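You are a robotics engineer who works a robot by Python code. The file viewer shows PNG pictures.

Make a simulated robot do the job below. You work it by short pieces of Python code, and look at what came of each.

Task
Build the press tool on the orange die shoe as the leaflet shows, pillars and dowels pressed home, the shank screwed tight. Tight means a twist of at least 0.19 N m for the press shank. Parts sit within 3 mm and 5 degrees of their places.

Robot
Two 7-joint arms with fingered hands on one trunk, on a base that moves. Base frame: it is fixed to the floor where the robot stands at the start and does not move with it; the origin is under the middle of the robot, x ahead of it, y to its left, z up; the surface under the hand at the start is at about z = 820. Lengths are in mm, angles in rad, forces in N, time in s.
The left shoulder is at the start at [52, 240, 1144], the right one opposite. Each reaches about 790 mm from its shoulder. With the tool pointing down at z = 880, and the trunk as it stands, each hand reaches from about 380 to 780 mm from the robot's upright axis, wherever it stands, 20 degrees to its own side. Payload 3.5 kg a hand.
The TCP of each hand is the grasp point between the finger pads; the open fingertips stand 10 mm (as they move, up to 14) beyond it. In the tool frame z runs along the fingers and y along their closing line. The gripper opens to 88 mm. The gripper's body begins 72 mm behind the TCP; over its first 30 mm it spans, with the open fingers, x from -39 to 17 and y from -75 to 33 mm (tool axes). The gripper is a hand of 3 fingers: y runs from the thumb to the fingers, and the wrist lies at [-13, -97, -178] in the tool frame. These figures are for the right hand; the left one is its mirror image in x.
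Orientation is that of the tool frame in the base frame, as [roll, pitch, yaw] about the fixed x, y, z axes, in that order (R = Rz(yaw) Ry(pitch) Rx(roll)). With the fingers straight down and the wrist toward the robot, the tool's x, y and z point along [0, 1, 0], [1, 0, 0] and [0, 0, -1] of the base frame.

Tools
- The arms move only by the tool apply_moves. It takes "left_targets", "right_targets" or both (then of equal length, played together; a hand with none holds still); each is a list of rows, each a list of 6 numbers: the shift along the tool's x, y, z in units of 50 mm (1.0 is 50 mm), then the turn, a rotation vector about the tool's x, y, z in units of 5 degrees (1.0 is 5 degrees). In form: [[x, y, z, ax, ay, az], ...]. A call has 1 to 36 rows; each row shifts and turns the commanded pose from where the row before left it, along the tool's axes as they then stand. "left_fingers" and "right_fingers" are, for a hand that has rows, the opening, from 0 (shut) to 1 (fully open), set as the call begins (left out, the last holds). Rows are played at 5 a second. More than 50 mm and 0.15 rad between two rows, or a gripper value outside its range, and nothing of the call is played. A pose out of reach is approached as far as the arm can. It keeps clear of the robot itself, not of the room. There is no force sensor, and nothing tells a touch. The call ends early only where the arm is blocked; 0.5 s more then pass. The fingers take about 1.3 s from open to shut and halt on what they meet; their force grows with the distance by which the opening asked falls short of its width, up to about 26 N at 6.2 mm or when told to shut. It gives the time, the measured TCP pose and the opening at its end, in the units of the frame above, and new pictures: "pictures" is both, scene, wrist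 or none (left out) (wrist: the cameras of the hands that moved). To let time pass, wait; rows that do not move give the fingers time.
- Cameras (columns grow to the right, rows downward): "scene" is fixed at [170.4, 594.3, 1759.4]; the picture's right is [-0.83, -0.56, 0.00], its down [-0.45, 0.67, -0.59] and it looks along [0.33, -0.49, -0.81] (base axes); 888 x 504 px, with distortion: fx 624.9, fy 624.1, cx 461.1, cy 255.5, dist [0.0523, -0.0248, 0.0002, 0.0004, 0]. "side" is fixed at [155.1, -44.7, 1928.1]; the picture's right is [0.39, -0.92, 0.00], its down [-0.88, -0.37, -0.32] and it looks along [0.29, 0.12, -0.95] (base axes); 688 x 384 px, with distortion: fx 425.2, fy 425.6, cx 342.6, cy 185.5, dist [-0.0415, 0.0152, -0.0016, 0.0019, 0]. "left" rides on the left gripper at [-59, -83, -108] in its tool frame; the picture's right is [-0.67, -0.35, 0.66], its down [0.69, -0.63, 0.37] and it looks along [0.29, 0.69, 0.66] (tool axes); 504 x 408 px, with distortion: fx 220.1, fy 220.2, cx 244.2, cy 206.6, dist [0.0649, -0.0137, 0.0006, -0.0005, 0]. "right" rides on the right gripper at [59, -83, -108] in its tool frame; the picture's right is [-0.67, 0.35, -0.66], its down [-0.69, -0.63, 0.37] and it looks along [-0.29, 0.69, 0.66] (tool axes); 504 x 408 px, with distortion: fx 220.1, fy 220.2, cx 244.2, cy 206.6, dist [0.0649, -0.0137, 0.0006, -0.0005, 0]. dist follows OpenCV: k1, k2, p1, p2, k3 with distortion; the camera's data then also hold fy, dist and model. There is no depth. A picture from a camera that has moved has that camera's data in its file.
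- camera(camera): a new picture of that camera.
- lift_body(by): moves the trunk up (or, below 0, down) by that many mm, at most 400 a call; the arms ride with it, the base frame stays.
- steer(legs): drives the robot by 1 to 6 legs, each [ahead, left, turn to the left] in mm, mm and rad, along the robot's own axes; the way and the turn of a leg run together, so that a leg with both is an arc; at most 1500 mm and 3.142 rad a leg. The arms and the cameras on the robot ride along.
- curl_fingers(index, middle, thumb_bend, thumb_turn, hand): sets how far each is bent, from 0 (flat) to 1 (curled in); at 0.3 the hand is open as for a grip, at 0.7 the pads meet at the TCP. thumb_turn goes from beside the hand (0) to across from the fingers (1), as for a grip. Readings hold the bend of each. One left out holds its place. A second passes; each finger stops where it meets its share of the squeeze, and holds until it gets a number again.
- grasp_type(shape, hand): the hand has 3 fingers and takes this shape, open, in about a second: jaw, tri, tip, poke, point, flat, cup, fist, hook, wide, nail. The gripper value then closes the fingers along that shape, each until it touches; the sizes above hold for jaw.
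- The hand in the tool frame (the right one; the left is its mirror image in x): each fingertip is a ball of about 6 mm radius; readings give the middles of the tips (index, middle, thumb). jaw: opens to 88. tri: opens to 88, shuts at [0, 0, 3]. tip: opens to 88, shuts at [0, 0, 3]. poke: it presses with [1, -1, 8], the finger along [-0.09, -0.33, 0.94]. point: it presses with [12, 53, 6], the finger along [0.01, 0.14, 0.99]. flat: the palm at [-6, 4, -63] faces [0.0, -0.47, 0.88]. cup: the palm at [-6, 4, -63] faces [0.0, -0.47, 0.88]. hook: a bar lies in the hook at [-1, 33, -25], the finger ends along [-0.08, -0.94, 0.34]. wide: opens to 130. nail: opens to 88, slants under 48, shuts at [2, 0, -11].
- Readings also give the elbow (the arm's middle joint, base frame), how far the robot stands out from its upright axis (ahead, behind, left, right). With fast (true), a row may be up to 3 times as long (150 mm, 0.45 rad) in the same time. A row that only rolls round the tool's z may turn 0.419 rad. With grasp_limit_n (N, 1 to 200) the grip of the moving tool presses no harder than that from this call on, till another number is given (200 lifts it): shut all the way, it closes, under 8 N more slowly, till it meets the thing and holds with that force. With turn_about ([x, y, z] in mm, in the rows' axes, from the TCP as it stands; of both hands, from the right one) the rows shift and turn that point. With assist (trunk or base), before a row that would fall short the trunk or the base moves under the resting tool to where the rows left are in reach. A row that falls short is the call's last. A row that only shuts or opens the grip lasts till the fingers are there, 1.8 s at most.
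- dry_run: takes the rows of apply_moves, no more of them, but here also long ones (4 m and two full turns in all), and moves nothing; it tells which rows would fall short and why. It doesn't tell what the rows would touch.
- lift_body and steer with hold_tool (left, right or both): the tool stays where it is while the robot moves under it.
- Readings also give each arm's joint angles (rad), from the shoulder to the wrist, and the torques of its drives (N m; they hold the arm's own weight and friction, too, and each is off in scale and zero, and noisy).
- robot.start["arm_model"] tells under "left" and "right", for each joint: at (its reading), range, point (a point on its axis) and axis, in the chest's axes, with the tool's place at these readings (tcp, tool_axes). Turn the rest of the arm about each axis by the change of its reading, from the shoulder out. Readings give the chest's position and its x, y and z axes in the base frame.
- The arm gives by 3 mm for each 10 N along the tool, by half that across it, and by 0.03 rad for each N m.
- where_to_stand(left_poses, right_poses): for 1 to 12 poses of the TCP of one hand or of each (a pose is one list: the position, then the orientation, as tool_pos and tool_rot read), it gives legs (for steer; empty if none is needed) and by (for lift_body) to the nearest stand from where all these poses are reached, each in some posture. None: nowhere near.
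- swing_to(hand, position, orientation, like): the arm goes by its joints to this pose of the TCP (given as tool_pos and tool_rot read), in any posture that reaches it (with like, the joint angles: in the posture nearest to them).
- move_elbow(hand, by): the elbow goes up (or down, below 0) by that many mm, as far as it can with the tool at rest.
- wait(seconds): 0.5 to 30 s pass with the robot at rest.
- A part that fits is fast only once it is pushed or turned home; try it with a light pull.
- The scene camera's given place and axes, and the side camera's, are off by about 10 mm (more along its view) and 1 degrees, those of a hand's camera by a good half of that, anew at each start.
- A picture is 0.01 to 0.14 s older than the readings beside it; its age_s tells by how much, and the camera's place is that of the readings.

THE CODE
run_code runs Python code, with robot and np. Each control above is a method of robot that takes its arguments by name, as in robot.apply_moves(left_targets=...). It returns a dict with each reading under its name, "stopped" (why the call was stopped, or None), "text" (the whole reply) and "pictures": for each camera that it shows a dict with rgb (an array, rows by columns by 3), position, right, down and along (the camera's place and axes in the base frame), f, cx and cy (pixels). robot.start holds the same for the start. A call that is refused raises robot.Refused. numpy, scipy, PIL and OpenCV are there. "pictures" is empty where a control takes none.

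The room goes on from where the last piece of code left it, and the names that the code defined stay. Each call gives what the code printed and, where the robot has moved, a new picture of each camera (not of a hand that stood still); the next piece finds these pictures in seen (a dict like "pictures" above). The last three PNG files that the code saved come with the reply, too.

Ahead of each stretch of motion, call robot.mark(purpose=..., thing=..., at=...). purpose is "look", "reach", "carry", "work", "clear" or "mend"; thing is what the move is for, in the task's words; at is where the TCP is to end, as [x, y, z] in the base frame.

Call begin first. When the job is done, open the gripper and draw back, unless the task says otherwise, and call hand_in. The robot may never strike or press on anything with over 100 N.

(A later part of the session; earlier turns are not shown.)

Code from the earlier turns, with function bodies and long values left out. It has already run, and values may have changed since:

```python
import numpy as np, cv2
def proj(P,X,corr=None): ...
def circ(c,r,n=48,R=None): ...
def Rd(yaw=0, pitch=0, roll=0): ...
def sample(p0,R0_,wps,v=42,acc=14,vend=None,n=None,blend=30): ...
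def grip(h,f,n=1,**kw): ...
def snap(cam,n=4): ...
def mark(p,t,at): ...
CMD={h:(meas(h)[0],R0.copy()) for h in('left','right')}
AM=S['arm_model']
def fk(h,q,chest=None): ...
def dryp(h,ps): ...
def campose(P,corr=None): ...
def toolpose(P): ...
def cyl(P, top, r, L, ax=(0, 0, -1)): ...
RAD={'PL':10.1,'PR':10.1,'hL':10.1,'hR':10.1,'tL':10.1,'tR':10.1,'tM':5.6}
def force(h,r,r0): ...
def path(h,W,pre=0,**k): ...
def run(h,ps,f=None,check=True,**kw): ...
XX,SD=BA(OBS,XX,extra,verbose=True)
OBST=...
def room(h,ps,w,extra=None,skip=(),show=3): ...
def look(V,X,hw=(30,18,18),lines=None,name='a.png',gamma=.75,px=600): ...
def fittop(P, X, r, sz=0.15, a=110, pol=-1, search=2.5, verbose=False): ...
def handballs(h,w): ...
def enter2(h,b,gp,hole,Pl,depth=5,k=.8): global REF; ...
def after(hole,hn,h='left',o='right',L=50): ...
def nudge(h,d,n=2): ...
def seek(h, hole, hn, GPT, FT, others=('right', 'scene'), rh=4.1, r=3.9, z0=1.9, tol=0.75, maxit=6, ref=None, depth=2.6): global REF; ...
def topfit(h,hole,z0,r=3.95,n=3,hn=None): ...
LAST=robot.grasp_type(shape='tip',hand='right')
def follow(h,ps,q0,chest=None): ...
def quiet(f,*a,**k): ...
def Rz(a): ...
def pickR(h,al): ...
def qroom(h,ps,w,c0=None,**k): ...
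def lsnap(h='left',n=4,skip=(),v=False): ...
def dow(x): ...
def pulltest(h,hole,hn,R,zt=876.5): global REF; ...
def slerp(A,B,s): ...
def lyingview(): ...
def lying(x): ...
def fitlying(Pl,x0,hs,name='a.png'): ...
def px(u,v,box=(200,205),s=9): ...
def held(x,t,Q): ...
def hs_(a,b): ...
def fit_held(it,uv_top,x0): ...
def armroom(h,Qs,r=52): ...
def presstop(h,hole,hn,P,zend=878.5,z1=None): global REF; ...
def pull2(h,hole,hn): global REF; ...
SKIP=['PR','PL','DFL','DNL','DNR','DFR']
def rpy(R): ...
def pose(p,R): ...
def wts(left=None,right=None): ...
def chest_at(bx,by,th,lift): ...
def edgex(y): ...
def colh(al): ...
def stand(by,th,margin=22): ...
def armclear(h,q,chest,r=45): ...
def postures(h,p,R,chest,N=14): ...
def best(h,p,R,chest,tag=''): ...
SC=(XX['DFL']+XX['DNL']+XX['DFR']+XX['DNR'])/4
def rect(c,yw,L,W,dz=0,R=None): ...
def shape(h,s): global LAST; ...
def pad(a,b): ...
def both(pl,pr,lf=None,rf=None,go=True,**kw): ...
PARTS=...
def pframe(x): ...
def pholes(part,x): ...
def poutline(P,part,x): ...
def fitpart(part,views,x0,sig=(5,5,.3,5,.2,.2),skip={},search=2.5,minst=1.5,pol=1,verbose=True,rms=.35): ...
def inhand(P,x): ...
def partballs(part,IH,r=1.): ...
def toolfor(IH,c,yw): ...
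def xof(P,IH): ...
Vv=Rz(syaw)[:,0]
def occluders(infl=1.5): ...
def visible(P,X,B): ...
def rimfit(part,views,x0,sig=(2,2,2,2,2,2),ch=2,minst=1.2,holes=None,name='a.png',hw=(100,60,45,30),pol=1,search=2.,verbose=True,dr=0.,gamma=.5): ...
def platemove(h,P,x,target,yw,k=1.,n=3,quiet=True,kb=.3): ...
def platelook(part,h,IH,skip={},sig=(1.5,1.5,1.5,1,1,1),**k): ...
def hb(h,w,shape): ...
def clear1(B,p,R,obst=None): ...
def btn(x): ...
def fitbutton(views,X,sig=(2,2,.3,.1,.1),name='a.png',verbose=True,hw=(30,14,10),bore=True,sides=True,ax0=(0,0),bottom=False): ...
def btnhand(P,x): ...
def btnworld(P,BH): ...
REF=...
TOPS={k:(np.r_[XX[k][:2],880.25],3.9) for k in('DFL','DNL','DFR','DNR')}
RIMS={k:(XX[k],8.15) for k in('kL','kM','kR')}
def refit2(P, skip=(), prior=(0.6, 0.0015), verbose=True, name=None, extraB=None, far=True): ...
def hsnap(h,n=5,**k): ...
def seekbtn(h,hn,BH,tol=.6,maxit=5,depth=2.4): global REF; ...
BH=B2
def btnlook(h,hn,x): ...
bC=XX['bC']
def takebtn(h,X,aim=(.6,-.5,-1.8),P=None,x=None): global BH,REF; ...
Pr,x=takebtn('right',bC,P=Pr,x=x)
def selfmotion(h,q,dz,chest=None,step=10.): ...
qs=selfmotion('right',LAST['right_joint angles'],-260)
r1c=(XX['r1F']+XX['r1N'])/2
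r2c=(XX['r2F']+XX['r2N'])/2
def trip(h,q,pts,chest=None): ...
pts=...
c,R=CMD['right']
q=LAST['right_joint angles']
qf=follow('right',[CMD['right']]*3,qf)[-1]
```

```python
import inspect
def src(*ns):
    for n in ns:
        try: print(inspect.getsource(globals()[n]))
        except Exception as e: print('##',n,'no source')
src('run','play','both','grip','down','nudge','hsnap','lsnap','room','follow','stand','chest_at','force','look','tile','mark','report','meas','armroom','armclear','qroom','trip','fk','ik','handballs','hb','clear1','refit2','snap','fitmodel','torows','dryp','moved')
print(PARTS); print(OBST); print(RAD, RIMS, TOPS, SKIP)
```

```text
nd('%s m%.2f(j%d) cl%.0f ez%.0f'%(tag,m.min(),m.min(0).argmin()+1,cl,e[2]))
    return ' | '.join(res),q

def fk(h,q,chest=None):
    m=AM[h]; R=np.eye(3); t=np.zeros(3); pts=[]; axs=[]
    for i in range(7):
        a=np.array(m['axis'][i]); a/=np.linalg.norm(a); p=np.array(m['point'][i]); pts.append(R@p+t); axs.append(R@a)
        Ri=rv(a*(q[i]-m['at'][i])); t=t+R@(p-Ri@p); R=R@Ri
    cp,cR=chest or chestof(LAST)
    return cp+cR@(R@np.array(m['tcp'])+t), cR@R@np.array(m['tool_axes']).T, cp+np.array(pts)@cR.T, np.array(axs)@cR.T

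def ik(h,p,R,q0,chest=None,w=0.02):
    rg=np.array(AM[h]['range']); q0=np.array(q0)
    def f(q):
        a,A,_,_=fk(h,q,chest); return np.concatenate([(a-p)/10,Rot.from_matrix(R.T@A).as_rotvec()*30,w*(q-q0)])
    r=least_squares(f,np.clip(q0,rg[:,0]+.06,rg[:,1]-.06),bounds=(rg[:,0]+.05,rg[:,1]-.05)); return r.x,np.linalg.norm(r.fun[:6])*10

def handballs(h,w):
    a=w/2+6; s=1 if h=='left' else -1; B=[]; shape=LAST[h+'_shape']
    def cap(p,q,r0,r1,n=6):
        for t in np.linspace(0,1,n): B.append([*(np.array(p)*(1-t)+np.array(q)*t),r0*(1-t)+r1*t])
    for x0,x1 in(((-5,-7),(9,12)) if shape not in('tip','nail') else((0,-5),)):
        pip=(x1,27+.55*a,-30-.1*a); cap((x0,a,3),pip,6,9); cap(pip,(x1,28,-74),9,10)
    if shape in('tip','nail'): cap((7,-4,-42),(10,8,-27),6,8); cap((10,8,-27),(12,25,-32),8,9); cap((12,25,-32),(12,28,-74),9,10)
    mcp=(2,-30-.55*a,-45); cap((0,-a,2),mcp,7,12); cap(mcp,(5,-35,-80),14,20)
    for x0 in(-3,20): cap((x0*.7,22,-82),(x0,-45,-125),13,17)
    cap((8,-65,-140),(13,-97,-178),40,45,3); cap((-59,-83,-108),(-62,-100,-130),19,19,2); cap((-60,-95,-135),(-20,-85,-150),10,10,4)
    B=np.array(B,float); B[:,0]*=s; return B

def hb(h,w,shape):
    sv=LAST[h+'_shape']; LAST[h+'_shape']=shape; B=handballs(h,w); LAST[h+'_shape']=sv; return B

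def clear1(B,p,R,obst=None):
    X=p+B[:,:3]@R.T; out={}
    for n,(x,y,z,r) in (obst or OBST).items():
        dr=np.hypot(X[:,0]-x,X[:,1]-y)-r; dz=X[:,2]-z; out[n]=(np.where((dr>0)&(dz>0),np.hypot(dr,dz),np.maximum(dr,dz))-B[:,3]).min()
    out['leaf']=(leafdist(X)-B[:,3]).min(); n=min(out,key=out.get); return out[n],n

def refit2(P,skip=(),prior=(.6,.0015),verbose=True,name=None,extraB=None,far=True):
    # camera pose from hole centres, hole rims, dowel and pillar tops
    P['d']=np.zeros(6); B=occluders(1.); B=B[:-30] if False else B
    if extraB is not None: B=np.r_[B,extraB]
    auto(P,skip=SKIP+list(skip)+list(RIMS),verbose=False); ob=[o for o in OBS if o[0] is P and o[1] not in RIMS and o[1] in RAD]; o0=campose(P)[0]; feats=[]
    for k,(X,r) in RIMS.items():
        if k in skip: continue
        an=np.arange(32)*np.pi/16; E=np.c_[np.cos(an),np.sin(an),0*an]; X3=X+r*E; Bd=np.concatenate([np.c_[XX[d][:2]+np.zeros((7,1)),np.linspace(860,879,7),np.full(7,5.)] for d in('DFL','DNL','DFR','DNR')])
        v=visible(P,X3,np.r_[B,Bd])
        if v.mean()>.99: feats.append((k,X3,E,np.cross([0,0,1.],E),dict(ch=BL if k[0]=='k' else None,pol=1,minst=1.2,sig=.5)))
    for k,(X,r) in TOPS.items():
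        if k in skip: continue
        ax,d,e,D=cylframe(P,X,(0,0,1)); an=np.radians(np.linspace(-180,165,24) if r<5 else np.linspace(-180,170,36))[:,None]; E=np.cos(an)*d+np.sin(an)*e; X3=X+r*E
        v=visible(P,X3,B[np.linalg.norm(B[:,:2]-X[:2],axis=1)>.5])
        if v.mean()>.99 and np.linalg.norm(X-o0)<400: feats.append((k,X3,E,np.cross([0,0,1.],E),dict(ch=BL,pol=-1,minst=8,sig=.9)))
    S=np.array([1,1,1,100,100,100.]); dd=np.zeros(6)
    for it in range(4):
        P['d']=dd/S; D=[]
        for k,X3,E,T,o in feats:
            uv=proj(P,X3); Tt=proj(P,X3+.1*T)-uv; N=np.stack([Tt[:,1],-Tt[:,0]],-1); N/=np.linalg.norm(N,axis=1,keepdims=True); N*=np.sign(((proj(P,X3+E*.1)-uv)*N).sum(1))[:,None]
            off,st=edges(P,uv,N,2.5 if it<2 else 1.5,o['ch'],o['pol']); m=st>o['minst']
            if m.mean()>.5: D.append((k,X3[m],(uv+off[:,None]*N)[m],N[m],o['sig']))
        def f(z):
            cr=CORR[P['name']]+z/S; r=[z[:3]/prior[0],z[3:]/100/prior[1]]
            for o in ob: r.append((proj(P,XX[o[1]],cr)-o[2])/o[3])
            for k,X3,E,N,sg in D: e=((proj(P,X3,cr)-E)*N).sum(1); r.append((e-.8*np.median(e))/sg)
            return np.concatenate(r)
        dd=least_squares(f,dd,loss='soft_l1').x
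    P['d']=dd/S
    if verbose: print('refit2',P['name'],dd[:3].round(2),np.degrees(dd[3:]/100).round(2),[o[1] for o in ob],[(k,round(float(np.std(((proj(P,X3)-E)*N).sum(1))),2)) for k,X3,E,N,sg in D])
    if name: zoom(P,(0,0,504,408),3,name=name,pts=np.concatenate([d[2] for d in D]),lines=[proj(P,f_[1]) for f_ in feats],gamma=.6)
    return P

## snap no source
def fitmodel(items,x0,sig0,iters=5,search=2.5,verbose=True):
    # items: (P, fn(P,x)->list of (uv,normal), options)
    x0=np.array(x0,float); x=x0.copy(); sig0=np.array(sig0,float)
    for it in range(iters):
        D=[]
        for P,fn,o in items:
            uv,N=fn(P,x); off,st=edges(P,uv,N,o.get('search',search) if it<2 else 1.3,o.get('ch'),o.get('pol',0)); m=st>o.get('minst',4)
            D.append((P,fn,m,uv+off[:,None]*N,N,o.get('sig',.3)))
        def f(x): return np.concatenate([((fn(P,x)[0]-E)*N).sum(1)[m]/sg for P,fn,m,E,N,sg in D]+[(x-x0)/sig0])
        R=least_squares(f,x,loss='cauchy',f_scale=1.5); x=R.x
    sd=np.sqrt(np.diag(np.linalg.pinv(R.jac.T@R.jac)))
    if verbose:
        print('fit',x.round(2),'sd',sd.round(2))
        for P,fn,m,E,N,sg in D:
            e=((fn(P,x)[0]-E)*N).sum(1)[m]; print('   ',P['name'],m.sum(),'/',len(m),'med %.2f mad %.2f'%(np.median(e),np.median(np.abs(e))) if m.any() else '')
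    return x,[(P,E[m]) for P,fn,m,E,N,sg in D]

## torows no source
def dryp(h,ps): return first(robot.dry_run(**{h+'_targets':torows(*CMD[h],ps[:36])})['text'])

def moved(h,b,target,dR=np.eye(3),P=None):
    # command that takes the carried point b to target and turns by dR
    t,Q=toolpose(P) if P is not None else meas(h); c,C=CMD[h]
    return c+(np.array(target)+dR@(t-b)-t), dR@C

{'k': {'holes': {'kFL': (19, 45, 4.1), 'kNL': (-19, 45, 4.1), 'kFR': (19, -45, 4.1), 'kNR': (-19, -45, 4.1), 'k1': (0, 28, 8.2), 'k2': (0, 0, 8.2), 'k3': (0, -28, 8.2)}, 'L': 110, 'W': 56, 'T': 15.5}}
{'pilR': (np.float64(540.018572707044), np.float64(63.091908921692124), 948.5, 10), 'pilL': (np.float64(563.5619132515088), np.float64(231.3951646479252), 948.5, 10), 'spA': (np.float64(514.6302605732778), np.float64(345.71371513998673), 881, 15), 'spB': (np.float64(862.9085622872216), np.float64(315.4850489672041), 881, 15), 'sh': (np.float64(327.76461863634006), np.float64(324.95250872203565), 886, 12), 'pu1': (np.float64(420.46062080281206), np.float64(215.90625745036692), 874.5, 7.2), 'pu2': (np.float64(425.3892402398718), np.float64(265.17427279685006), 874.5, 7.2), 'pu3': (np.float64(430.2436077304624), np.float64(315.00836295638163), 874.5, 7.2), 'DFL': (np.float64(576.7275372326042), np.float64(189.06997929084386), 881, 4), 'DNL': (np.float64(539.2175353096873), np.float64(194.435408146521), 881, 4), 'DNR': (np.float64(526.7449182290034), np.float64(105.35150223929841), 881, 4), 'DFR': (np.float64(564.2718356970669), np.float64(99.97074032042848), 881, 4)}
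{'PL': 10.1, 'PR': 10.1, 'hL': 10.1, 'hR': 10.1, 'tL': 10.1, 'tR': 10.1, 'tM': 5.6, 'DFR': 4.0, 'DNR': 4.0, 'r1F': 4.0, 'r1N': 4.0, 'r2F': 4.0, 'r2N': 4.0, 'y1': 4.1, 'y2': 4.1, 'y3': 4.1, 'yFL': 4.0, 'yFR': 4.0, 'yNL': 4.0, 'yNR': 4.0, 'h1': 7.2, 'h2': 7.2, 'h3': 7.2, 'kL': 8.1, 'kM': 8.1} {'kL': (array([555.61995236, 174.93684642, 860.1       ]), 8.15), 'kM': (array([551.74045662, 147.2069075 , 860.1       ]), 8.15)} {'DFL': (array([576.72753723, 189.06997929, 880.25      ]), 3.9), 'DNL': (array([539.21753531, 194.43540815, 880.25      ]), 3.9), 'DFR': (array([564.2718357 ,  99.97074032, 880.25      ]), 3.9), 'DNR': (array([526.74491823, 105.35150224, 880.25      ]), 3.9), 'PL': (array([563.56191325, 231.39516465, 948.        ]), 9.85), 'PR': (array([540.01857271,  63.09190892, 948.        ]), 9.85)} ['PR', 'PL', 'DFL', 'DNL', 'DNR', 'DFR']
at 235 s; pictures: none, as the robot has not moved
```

```python
np.set_printoptions(suppress=True,linewidth=160)
h='right'; c,R=CMD[h]; q=np.array(LAST['right_joint angles']); rg=np.array(AM[h]['range']); print(rg.T)
# aim: keep the measured offset of the button under the tool while yawing
ps=[(c-[0,0,12*s],Rz(-25*s)@R) for s in (.25,.5,.75,1)]
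print(dryp(h,ps)); Q=follow(h,ps,q); print(Q.round(2))
c1,R1=ps[-1]; kL=XX['kL']
W=[(c1+[0,0,-5],R1,0),(c1+[0,0,50],R1,30),(np.array([520,-20,985.]),Rd(-15),80),(np.array([kL[0],kL[1]-25,975.]),Rd(-8),30),(kL+[0,0,60],Rd(-8),20),(kL+[0,0,24],Rd(-8))]
p2=sample(c1,R1,W[1:]); Q2=follow(h,p2,Q[-1]); print(len(p2)); print(Q2.round(2))
print(qroom(h,p2,16,c0=(c1,R1),extra=np.array([[0,0,6,10.]])))
print(XX['bC'],x)
```

```text
[[-1.15192 -0.40143 -2.56563  0.03491 -2.86234 -2.86234 -3.00197]
 [ 2.96706  2.56563  2.56563  2.51327  2.86234  2.86234  3.00197]]
every row is in reach
[[ 1.8   1.1  -2.18  2.13 -2.86  1.17 -1.33]
 [ 1.8   1.07 -2.17  2.12 -2.84  1.25 -1.28]
 [ 1.79  1.03 -2.15  2.1  -2.8   1.33 -1.23]
 [ 1.78  1.   -2.13  2.07 -2.76  1.4  -1.18]]
16
[[ 1.8   1.01 -2.13  2.09 -2.74  1.41 -1.2 ]
 [ 1.86  1.04 -2.12  2.12 -2.69  1.42 -1.24]
 [ 1.93  1.03 -2.09  2.13 -2.63  1.44 -1.29]
 [ 1.97  0.95 -2.04  2.1  -2.56  1.45 -1.33]
 [ 2.    0.87 -1.99  2.05 -2.49  1.46 -1.38]
 [ 2.04  0.8  -1.94  1.98 -2.42  1.46 -1.44]
 [ 2.06  0.72 -1.9   1.9  -2.36  1.46 -1.51]
 [ 2.08  0.63 -1.86  1.79 -2.31  1.45 -1.58]
 [ 2.09  0.52 -1.83  1.67 -2.26  1.45 -1.64]
 [ 2.08  0.4  -1.8   1.52 -2.23  1.44 -1.71]
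 [ 2.07  0.28 -1.78  1.33 -2.19  1.44 -1.79]
 [ 2.06  0.13 -1.76  1.12 -2.16  1.42 -1.89]
 [ 2.01  0.   -1.76  0.93 -2.15  1.4  -1.94]
 [ 1.94 -0.1  -1.78  0.79 -2.16  1.36 -1.95]
 [ 1.89 -0.14 -1.8   0.73 -2.18  1.33 -1.94]
 [ 1.86 -0.16 -1.81  0.7  -2.18  1.32 -1.94]]
(np.float64(6.776783945090777), "room [('DNL', 6.8), ('DFL', 7.2), ('pilR', 15.1)]")
[ 472.09099219 -237.30155507  836.03112674] None
at 235 s; pictures: scene, side
```

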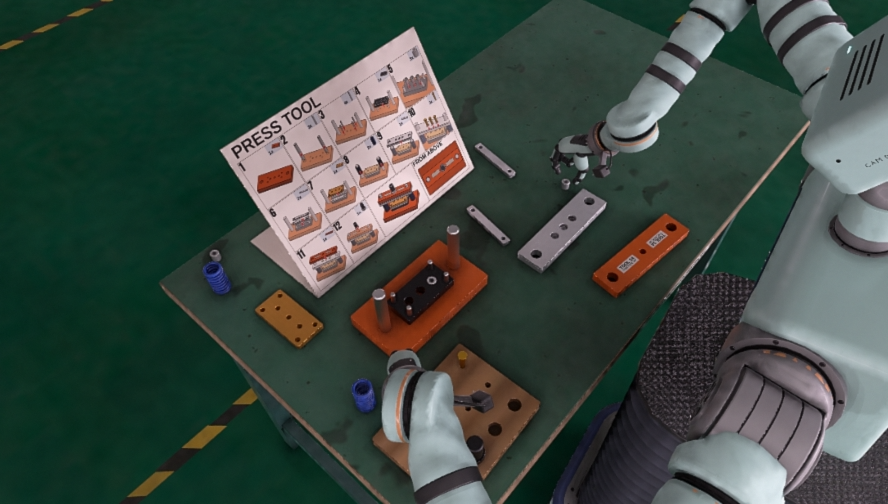

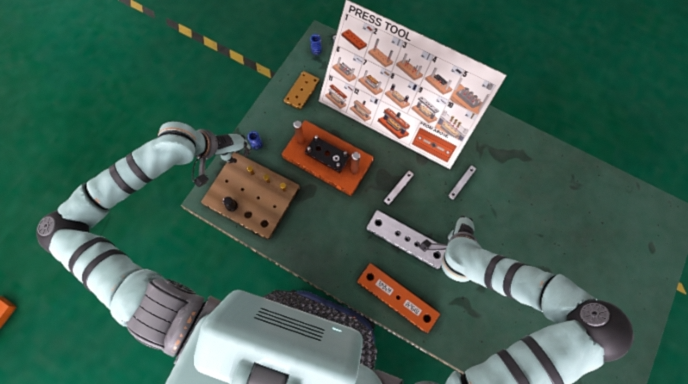

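```python
h='right'; P=lsnap(h,5); x=fitbutton([P],XX['bC'],sig=(2,2,.25,.1,.1),bottom=True,hw=(45,),name=None)
t,Q=toolpose(P); c,R=CMD[h]; aim=np.array([.6,-.5,-1.8]); dR=Rz(-25)
tgt=x[:3]-dR@Q@aim; cend=c+(tgt-t); print(t,tgt,cend)
mark('reach','die button',tgt); REF=LAST
ps=[(c+(cend-c)*np.array([min(1,s*1.6),min(1,s*1.6),s]),Rz(-25*sy)@R) for s,sy in ((.15,.28),(.4,.58),(.7,.85),(.92,1),(1,1))]
r=run(h,ps,quiet=True)
P=lsnap(h,4); t,Q=toolpose(P); x=fitbutton([P],x[:3],sig=(2,2,.25,.1,.1),bottom=True,hw=(45,)); tt=Q.T@(x[:3]-t); print('in tool',tt.round(2),'F',force(h,LAST,REF),LAST['right_joint angles'])
```

```text
button [ 471.89 -236.98  835.91   -0.02    0.01] [('right', 24), ('right', 14), ('right', 7), ('right', 14)]
[ 473.47613854 -238.0333031   851.43167028] [ 471.98249887 -237.75353448  834.1068293 ] [ 473.00898269 -236.44544532  830.79469108]
button [ 471.99 -236.95  835.95   -0.02    0.01] [('right', 24), ('right', 16), ('right', 7), ('right', 7), ('right', 14)]
in tool [ 0.42  0.58 -2.99] F [-0.3  0.4 -1. ] [1.773, 1.007, -2.135, 2.091, -2.78, 1.41, -1.176]
at 236 s; pictures: scene, right, side, a.png
```

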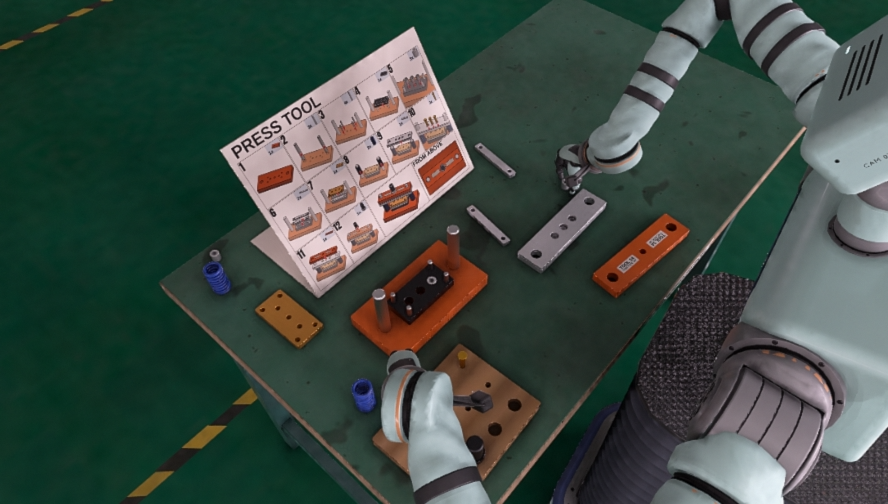

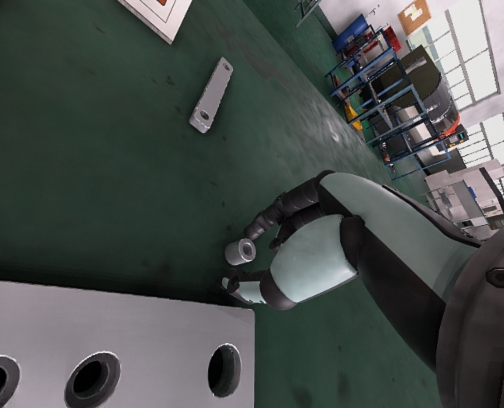

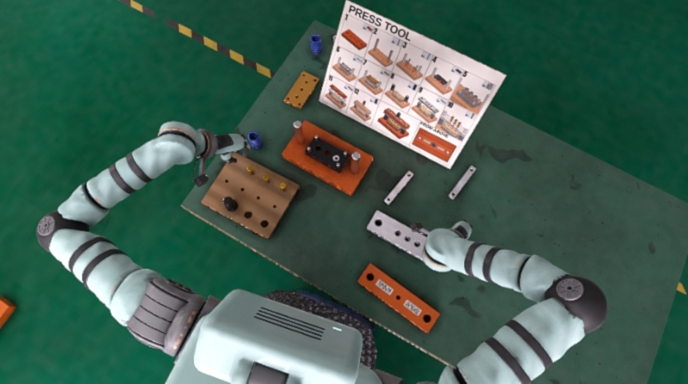

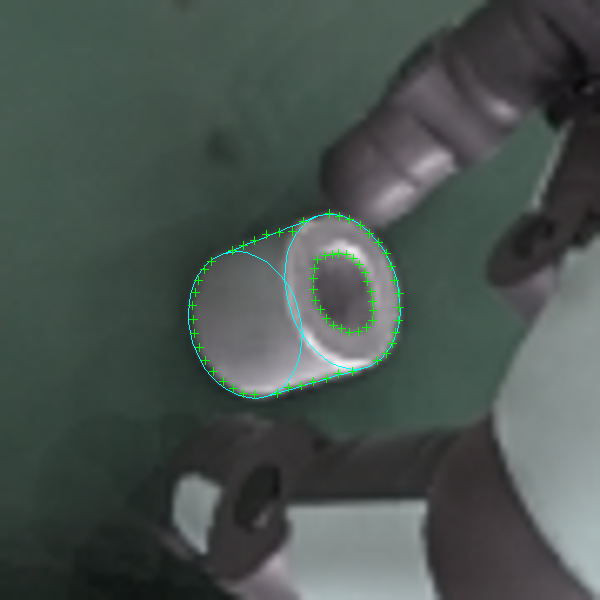

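```python
nudge(h,Q@(tt-aim)*np.array([.7,.7,.9]))
P=lsnap(h,4); t,Q=toolpose(P); x=fitbutton([P],x[:3],sig=(2,2,.25,.1,.1),bottom=True,hw=(45,),name=None); tt=Q.T@(x[:3]-t); print('in tool',tt.round(2),'F',force(h,LAST,REF))
if abs(tt[0]-.6)<.8 and abs(tt[2]+1.8)<1.1:
    grip(h,0,7,grasp_limit_n=5)
    P=lsnap(h,4); x=fitbutton([P],x[:3],sig=(2,2,.15,2,2),bottom=True,hw=(45,)); BH=btnhand(P,x); print('held',BH[0].round(2),BH[1].round(3))
```

```text
button [ 471.97 -236.96  835.97   -0.02    0.01] [('right', 24), ('right', 16), ('right', 7), ('right', 7), ('right', 11)]
in tool [ 0.73 -0.31 -2.3 ] F [ 0.2  0.3 -1.5]
right t 239.5 pos [ 471.4 -238.   834. ] meas-cmd [-2.2 -1.   2.1] rot err deg [-0.14  0.2   0.12] w 15.1 tips [[0.9, 11.4, 3.3], [-6.8, -1.9, -47.5], [0.2, -13.0, 2.7]]
   q [1.775, 1.009, -2.135, 2.091, -2.78, 1.408, -1.18] tau [12.06, 2.21, 4.38, 0.64, -0.33, 0.04, 0.06] elb [327.1, -392.8, 1218.5] chest [14.7, 1.0, 1148.6]
button [ 471.58 -236.14  836.05   -2.07    0.27] [('right', 24), ('right', 12), ('right', 7), ('right', 9)]
held [ 1.3  -1.2  -2.41] [-0.011 -0.02  -1.   ]
at 240 s; pictures: scene, right, side, a.png
```

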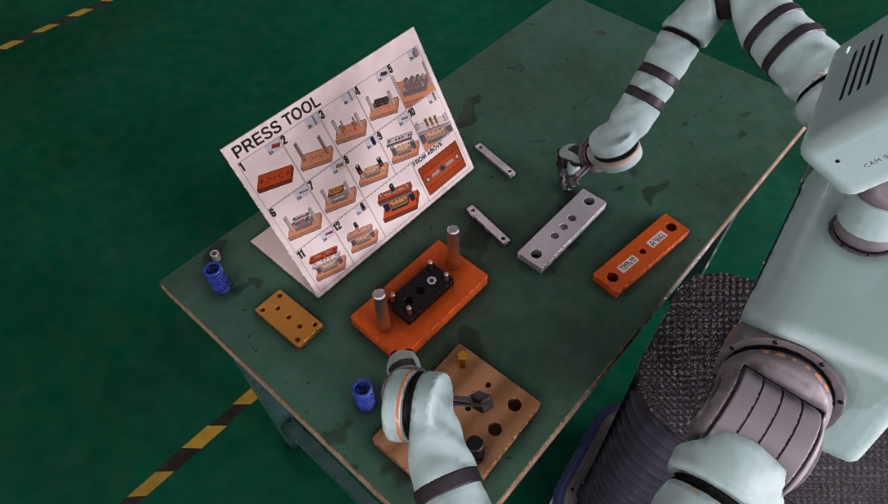

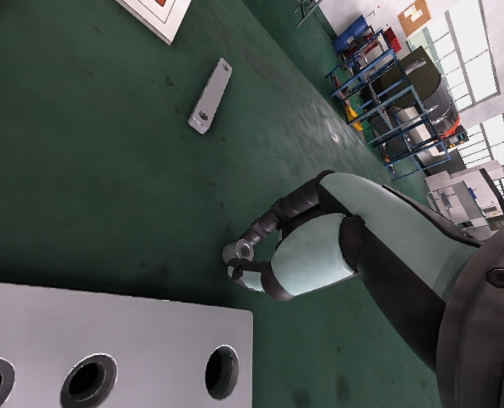

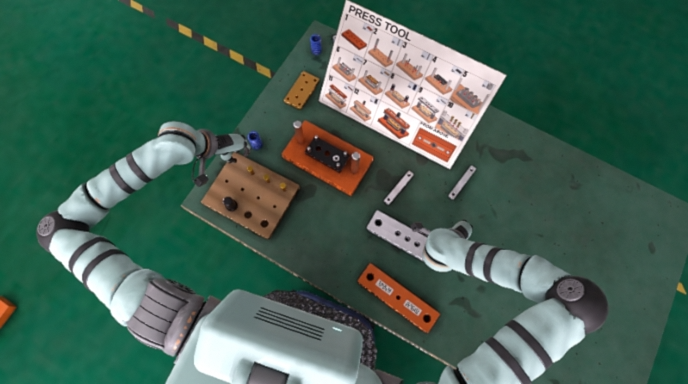

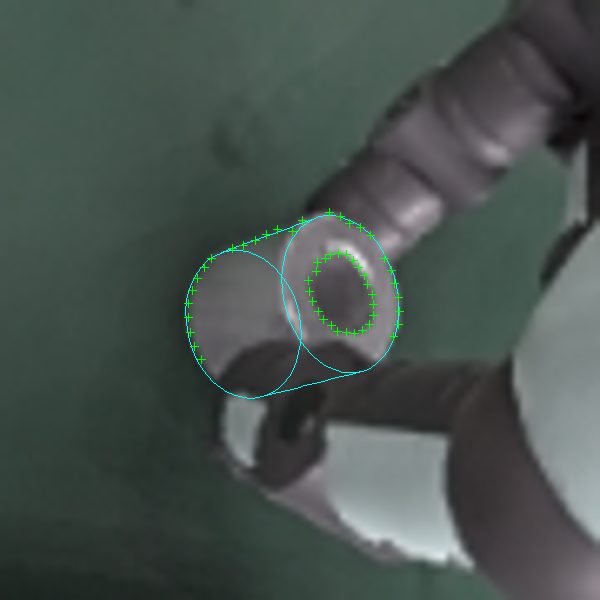

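```python
c,R=CMD[h]; kL=XX['kL']; Rk=Rd(-8); bias=np.array([-2,-1.3,2.])
tcp=kL+[0,0,16+7]-Rk@BH[0]; cend=tcp-bias; print(tcp)
W=[(c+[0,0,12],R,0),(c+[5,15,70],Rz(3)@R,40),(np.array([520,-30,985.]),Rd(-15),80),(np.array([cend[0]-4,cend[1]-40,972.]),Rd(-8),35),(cend+[0,0,35],Rk,20),(cend,Rk)]
ps=path(h,W,v=38); print(len(ps)); room(h,ps,16,extra=np.array([[1,-1,6,11.]]))
Qs=follow(h,ps,LAST['right_joint angles']); armroom(h,Qs); print(dryp(h,ps)); print(np.array([p for p,_ in ps]).round())
```

```text
[556.62503287 173.48663748 880.69065202]
17
room [('DFL', 5.3), ('DNL', 6.4), ('pilR', 11.7)]
forearm room [('pilL', 100), ('pilR', 115), ('pu1', 137)] elbow end [ 320.  -59. 1144.]
every row is in reach
[[ 474. -237.  843.]
 [ 476. -231.  867.]
 [ 479. -217.  898.]
 [ 486. -188.  917.]
 [ 493. -154.  931.]
 [ 501. -120.  946.]
 [ 508.  -86.  960.]
 [ 515.  -51.  971.]
 [ 523.  -16.  978.]
 [ 531.   20.  980.]
 [ 538.   57.  978.]
 [ 546.   94.  975.]
 [ 553.  128.  967.]
 [ 557.  154.  944.]
 [ 558.  172.  914.]
 [ 559.  175.  890.]
 [ 559.  175.  879.]]
at 240 s; pictures: scene, side
```

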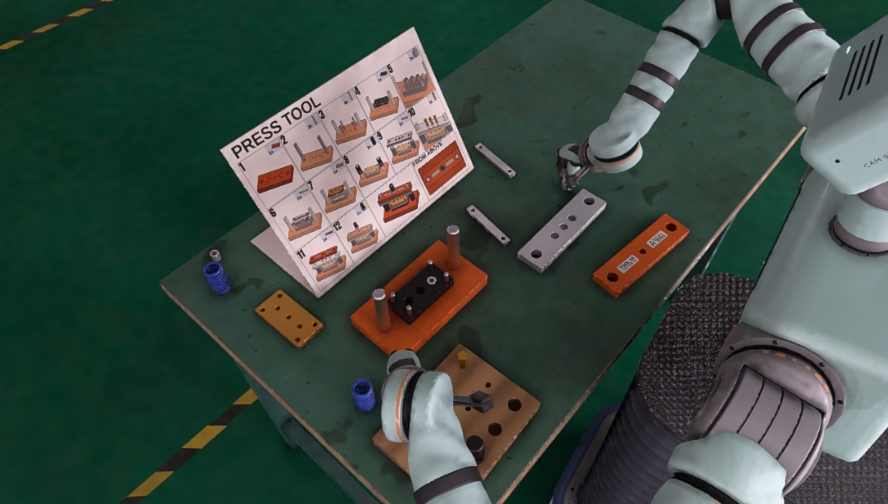

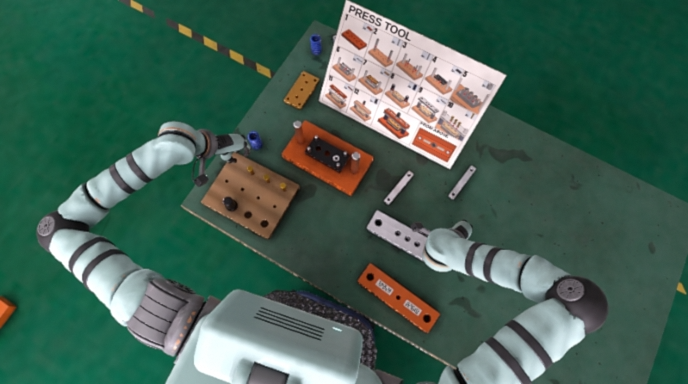

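```python
cs=cend+[0,0,14]
W=[(c+[0,0,12],R,0),(c+[5,15,75],Rz(3)@R,40),(np.array([520,-30,992.]),Rd(-15),80),(np.array([cend[0]-3,cend[1]-30,980.]),Rd(-8),40),(cs+[0,0,30],Rk,18),(cs,Rk)]
ps=path(h,W,v=38); room(h,ps,16,extra=np.array([[1,-1,6,11.]]))
mark('carry','die button',tcp-[0,0,11])
r=run(h,ps)
P=hsnap(h,4,skip=['kL']); X0,a0=btnworld(P,BH); x=fitbutton([P],X0,sig=(1,1,.25,3,3),bottom=False,ax0=a0,hw=(70,)); c_,ax=btn(x); print('bottom',(c_-16*ax-kL).round(2),'rigid',(X0-[0,0,16]-kL).round(2))
```

```text
room [('DFL', 8.9), ('DNL', 10.5), ('pilR', 19.8)]
right t 243.7 pos [554.6 175.3 893.2] meas-cmd [-4.   0.5  0.5] rot err deg [-0.08  0.28  0.05] w 14.6 tips [[0.9, 11.4, 3.3], [-6.8, -1.9, -47.5], [1.1, -13.4, 1.4]]
   q [1.859, -0.098, -1.707, 0.803, -2.311, 1.398, -1.946] tau [14.48, 4.88, 3.77, -0.88, -0.42, -0.2, 0.09] elb [330.6, -76.6, 1155.2] chest [14.7, 2.8, 1149.1]
refit2 right [ 0.19  0.03 -0.33] [-0.19  0.    0.03] ['y1', 'y2', 'y3', 'yFL', 'yFR', 'yNL', 'yNR'] [('DFL', 0.27), ('DNL', 0.15), ('PL', 0.67)]
button [553.37 176.25 895.77  -1.39   3.38] [('right', 18), ('right', 12), ('right', 7)]
bottom [-2.03  0.77 19.68] rigid [-2.66  0.53 19.65]
at 244 s; pictures: scene, right, side, a.png
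```

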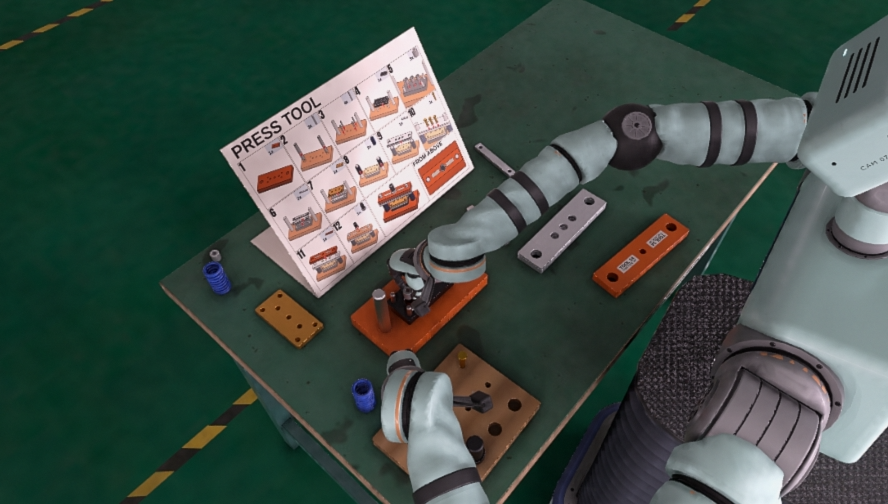

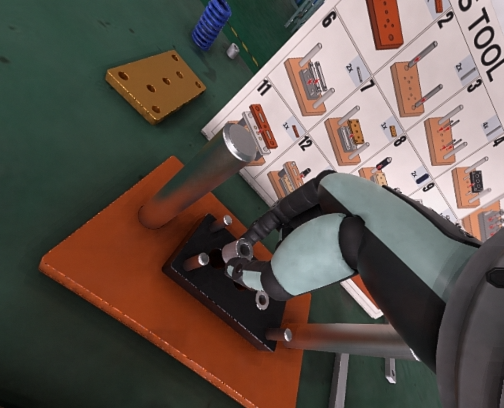

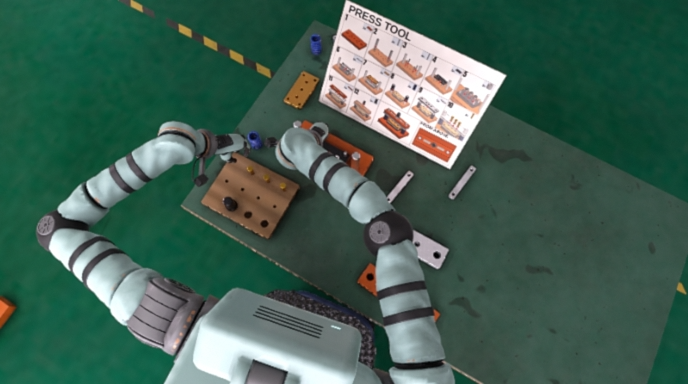

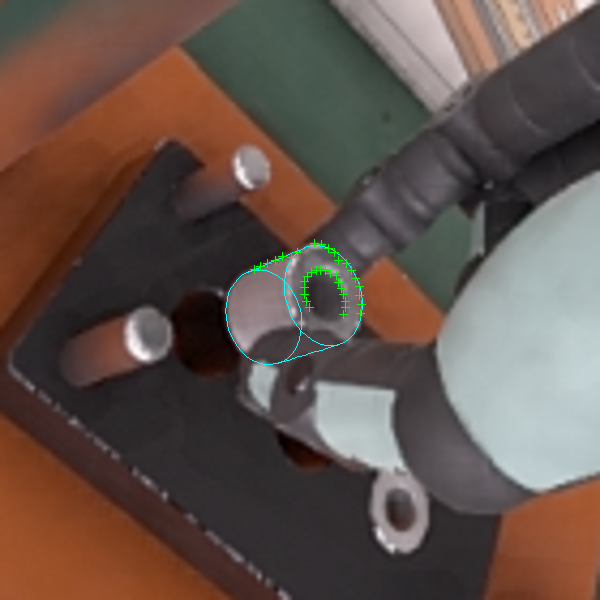

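```python
off=(c_-16*ax-kL); c,R=CMD[h]; d=-off+[0,0,1.6]
ps=[(c+d*np.array([min(1,s*2),min(1,s*2),s]),R) for s in (.25,.6,.88,1)]
REF=LAST; r=run(h,ps,quiet=True)
BH=btnhand(P,x)
ok,P,x=seekbtn(h,'kL',BH); print(ok)
x=fitbutton([P],x[:3],sig=(1,1,.25,3,3),bottom=False,ax0=x[3:],hw=(50,))
```

```text
0 F [-0.  -0.2  0.6] bottom [ 1.04 -0.69  2.52] rigid [ 0.91 -0.09  2.48] lean [-0.2  3.3]
   move [-0.83  0.33 -1.27]
1 F [-0.4 -0.5  1.3] bottom [ 0.9  -0.43  1.41] rigid [0.79 0.16 1.37] lean [-0.   3.7]
   move [-0.72  0.11 -0.33]
2 F [-0.3 -0.3  1.5] bottom [ 0.18 -0.18  1.5 ] rigid [0.06 0.4  1.49] lean [0.5 3.7]
   move [-0.06 -0.05 -3.89]
3 F [-1.8 -3.1  5.7] bottom [ 1.22 -1.36 -2.18] rigid [-0.04  0.23 -2.36] lean [-4.3 -9.4]
False
button [556.14 172.1  873.85  -4.59  -9.67] [('right', 19), ('right', 12), ('right', 7)]
at 247 s; pictures: scene, right, side, a.png
```

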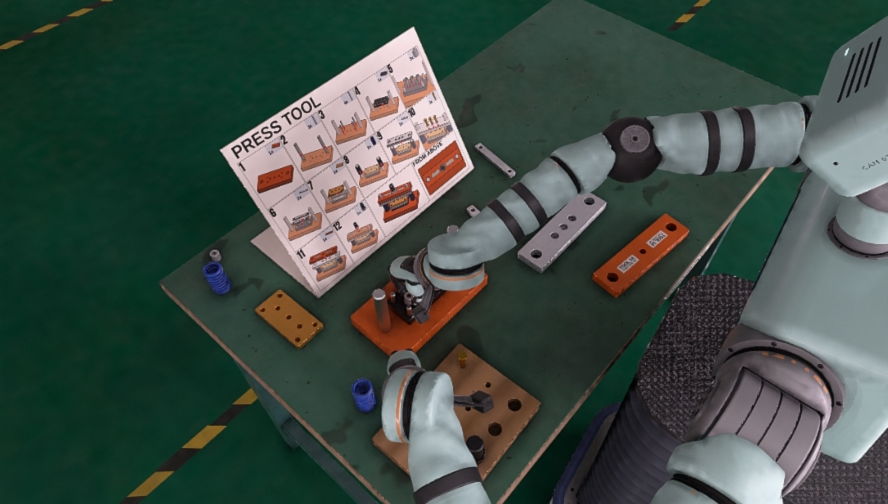

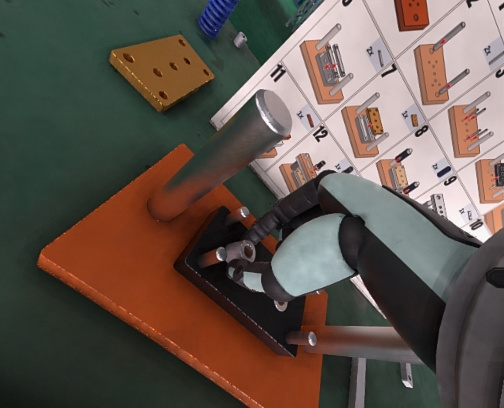

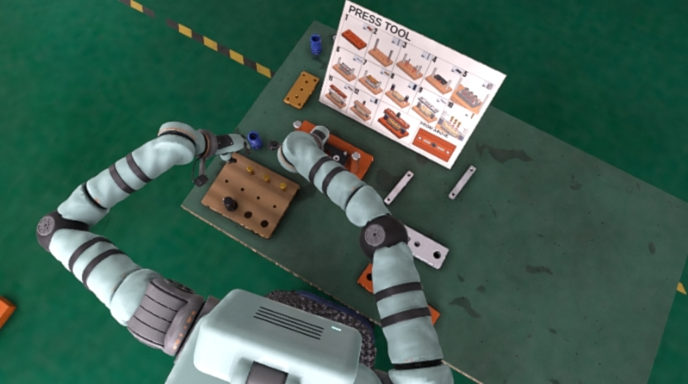

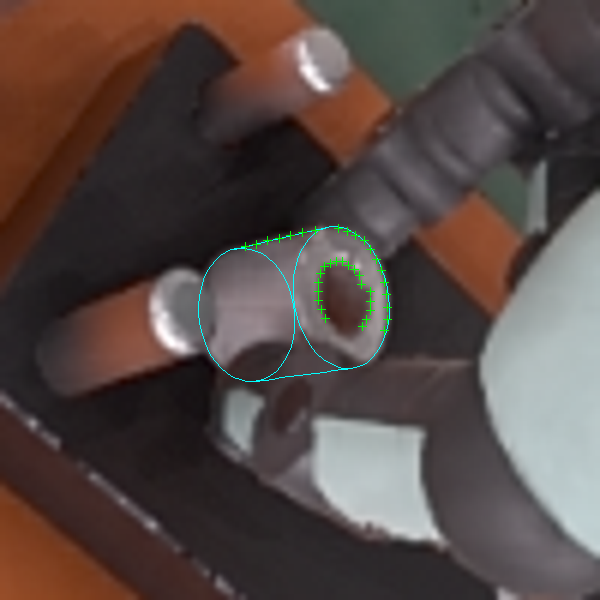

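```python
P=hsnap('right',6,skip=['kL']); Po=hsnap('left',6,skip=['kL']); Ps=snap('scene',6)
X0,a0=btnworld(P,BH); print('rigid top',X0-kL)
x1=fitbutton([P,Po],x[:3]+[0,0,1],sig=(1.5,1.5,1.5,8,8),bottom=False,ax0=x[3:],hw=(35,16),name=None); c_,ax=btn(x1); print('bottom',(c_-16*ax-kL).round(2))
look([P,Po,Ps],kL+[0,0,7],hw=(35,18,14),lines=lambda P:[proj(P,circ(kL,8.15))]+cyl(P,c_,8,16,-ax),gamma=.55)
look([P,Po,Ps],kL+[0,0,7],hw=(35,18,14),gamma=.55,name='b.png')
print(LAST['right_fingertips'],LAST['right_gripper_width'])
```

```text
refit2 right [0.36 0.88 0.29] [-0.04  0.01 -0.01] ['y1', 'y2', 'y3', 'yFL', 'yFR', 'yNR'] [('DFL', 0.39), ('DNL', 0.42)]
refit2 left [ 0.14 -1.1   0.09] [0.   0.02 0.11] ['r1N'] [('DFL', 0.36), ('DNL', 0.54), ('DFR', 0.54), ('DNR', 0.52)]
rigid top [ 0.01600281  0.23044937 13.60811348]
button [554.64 173.48 875.93  -3.6  -10.66] [('right', 20), ('right', 12), ('right', 7), ('left', 9), ('left', 7), ('left', 7)]
bottom [-0.41  0.24 -0.07]
[[-0.7, 11.1, 2.3], [-6.8, -1.9, -47.5], [-0.7, -12.7, 1.9]] 15.6
at 247 s; pictures: a.png, b.png
```

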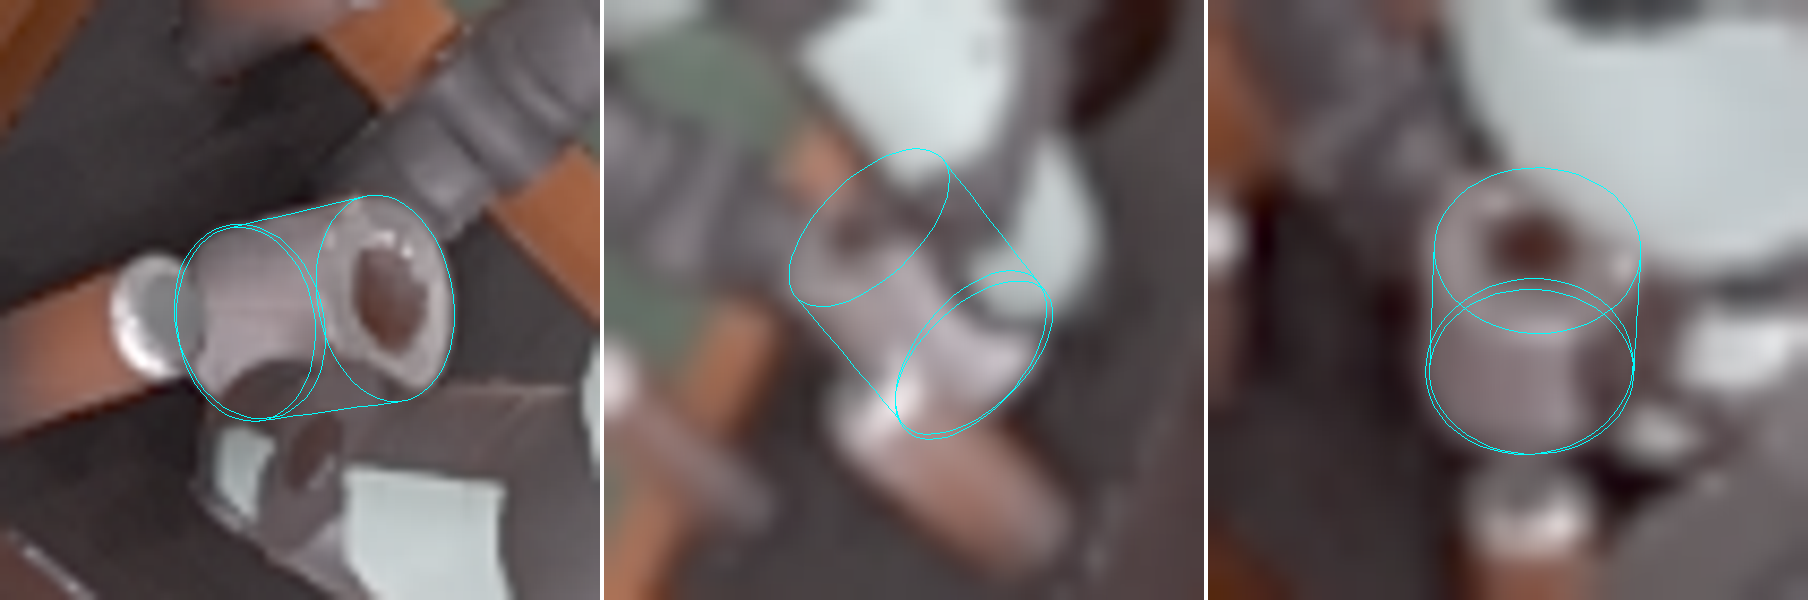

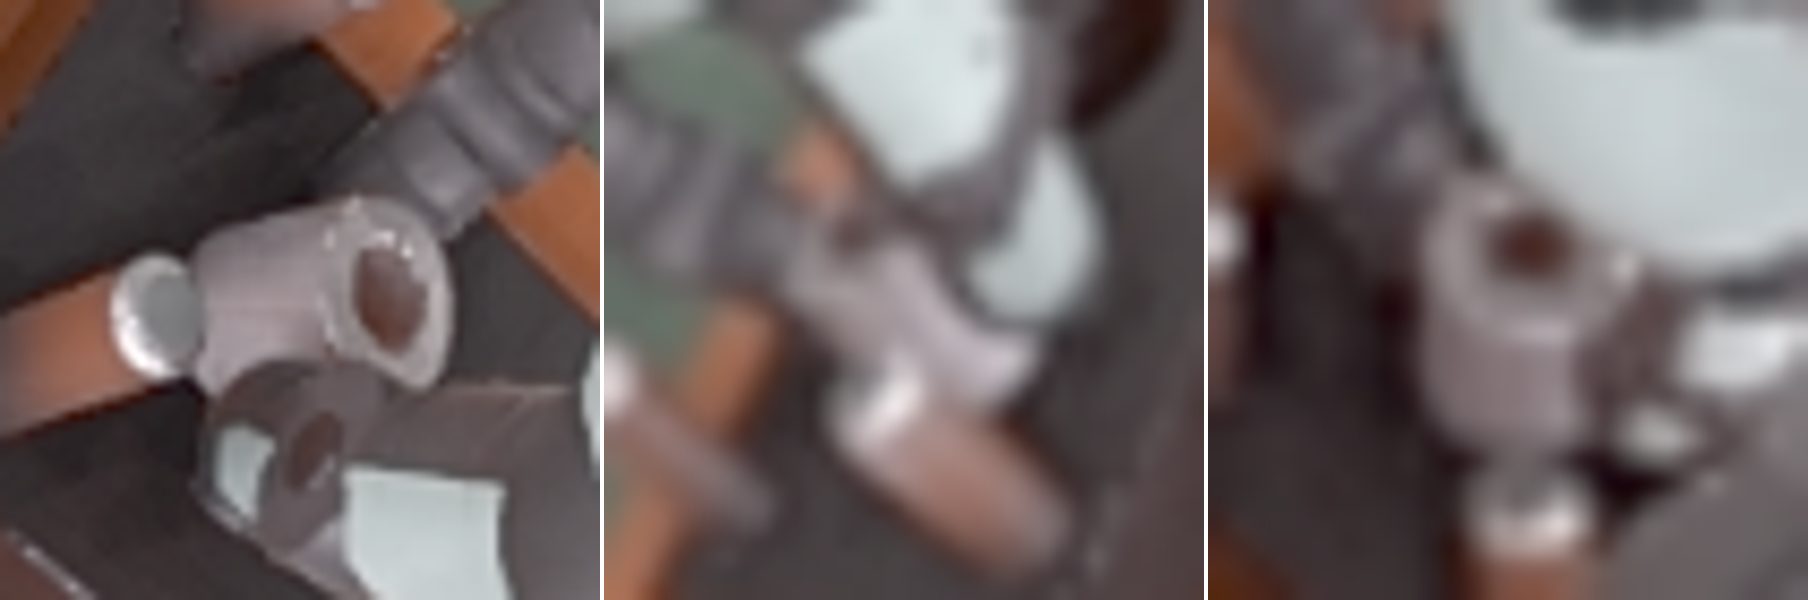

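```python
mark('carry','die button',kL+[0,0,10])
nudge(h,[-.3,-.6,3.0],n=3)
P=hsnap('right',6,skip=['kL'],verbose=False); Po=hsnap('left',6,skip=['kL'],verbose=False)
X0,a0=btnworld(P,BH); print('rigid top',X0-kL,'F',force(h,LAST,REF),LAST['right_fingertips'])
x1=fitbutton([P,Po],X0+[0,-.7,.5],sig=(1.5,1.5,1.5,8,8),bottom=False,ax0=(-2,-5),hw=(35,16)); c_,ax=btn(x1); print('bottom',(c_-16*ax-kL).round(2))
```

```text
rigid top [-0.21228839  0.5177189  16.16230709] F [-0.  -0.   0.6] [[-0.7, 11.1, 2.3], [-6.8, -1.9, -47.5], [-0.2, -13.2, 1.9]]
button [555.88 174.11 875.85  -3.31   0.03] [('right', 19), ('right', 11), ('right', 7), ('left', 12), ('left', 8), ('left', 7)]
bottom [ 0.79 -0.83 -0.24]
at 248 s; pictures: scene, side, a.png
```

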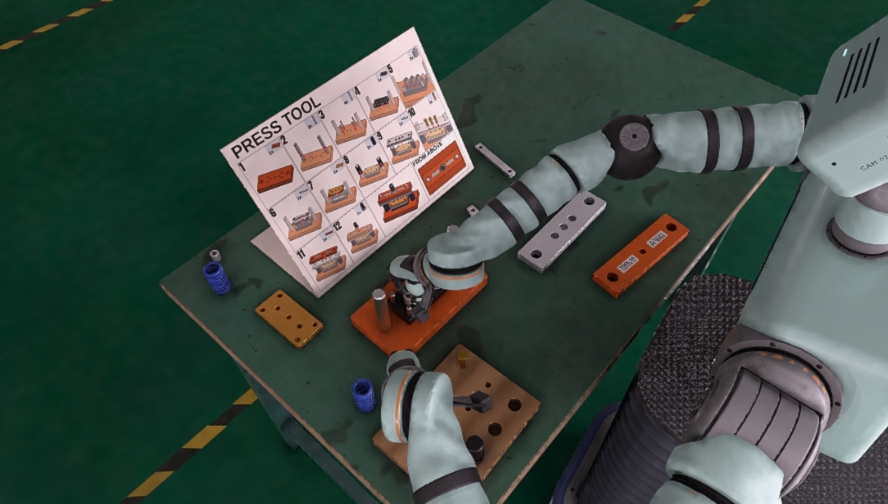

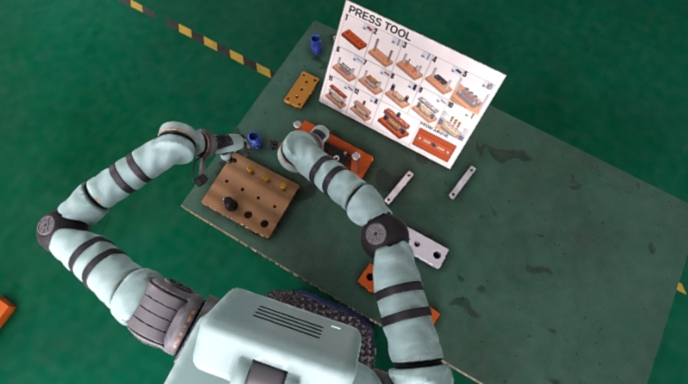

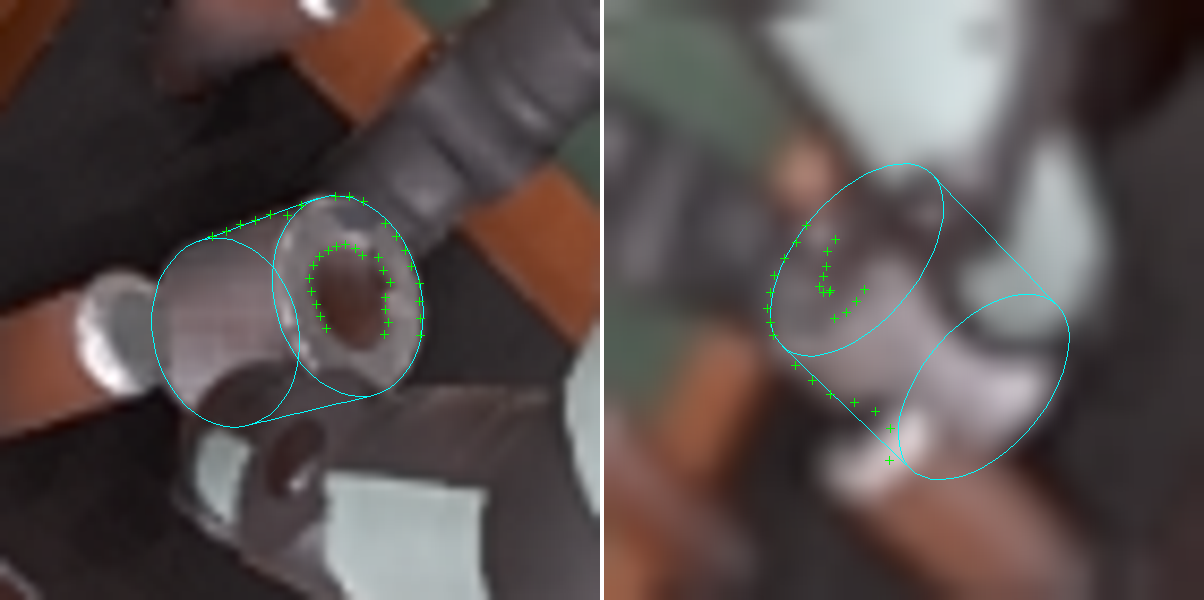

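```python
Ps=snap('scene',10); refit2(Ps,skip=['kL'],prior=(.6,.0008))
for z0 in (16.2,17,17.8):
    xa=fitbutton([P],np.r_[X0[:2],kL[2]+z0],sig=(1.5,1.5,.05,5,5),bottom=False,ax0=(0,0),name=None,verbose=False); c_,ax=btn(xa); print(z0,'top',(c_-kL).round(2),'bottom',(c_-16*ax-kL).round(2))
xa=fitbutton([P,Ps],np.r_[X0[:2]+[-.3,-.3],kL[2]+17],sig=(1.5,1.5,1,5,5),bottom=False,ax0=(0,0),name=None); c_,ax=btn(xa); print('top',(c_-kL).round(2),'bottom',(c_-16*ax-kL).round(2))
look([P,Po,Ps],kL+[0,0,7],hw=(35,18,14),lines=lambda P:[proj(P,circ(kL,8.15))]+cyl(P,c_,8,16,-ax),gamma=.55)
look([P,Po,Ps],kL+[0,0,7],hw=(35,18,14),gamma=.55,name='b.png')
print(campose(P)[0]-kL, campose(Po)[0]-kL)
```

```text
refit2 scene [ 0.04 -0.03  0.08] [-0.  0. -0.] ['hL', 'hR', 'tL', 'tR', 'tM', 'r1F', 'r2F', 'r2N', 'y1', 'y2', 'y3', 'yFL', 'yFR', 'yNL', 'yNR', 'h1', 'h2', 'h3'] []
16.2 top [-0.03 -0.53 16.2 ] bottom [ 0.34 -0.48  0.21]
17 top [-0.62 -0.02 17.  ] bottom [-0.35  0.14  1.  ]
17.8 top [-1.21  0.49 17.8 ] bottom [-1.04  0.77  1.8 ]
button [554.65 175.42 877.68   0.02  -0.56] [('right', 19), ('right', 12), ('right', 7), ('scene', 23), ('scene', 10), ('scene', 7)]
top [-0.97  0.48 17.58] bottom [-0.97  0.57  1.58]
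[-75.91940359  76.03233841 126.11387114] [-228.14618309  152.47483154  186.73081854]
at 248 s; pictures: a.png, b.png
```

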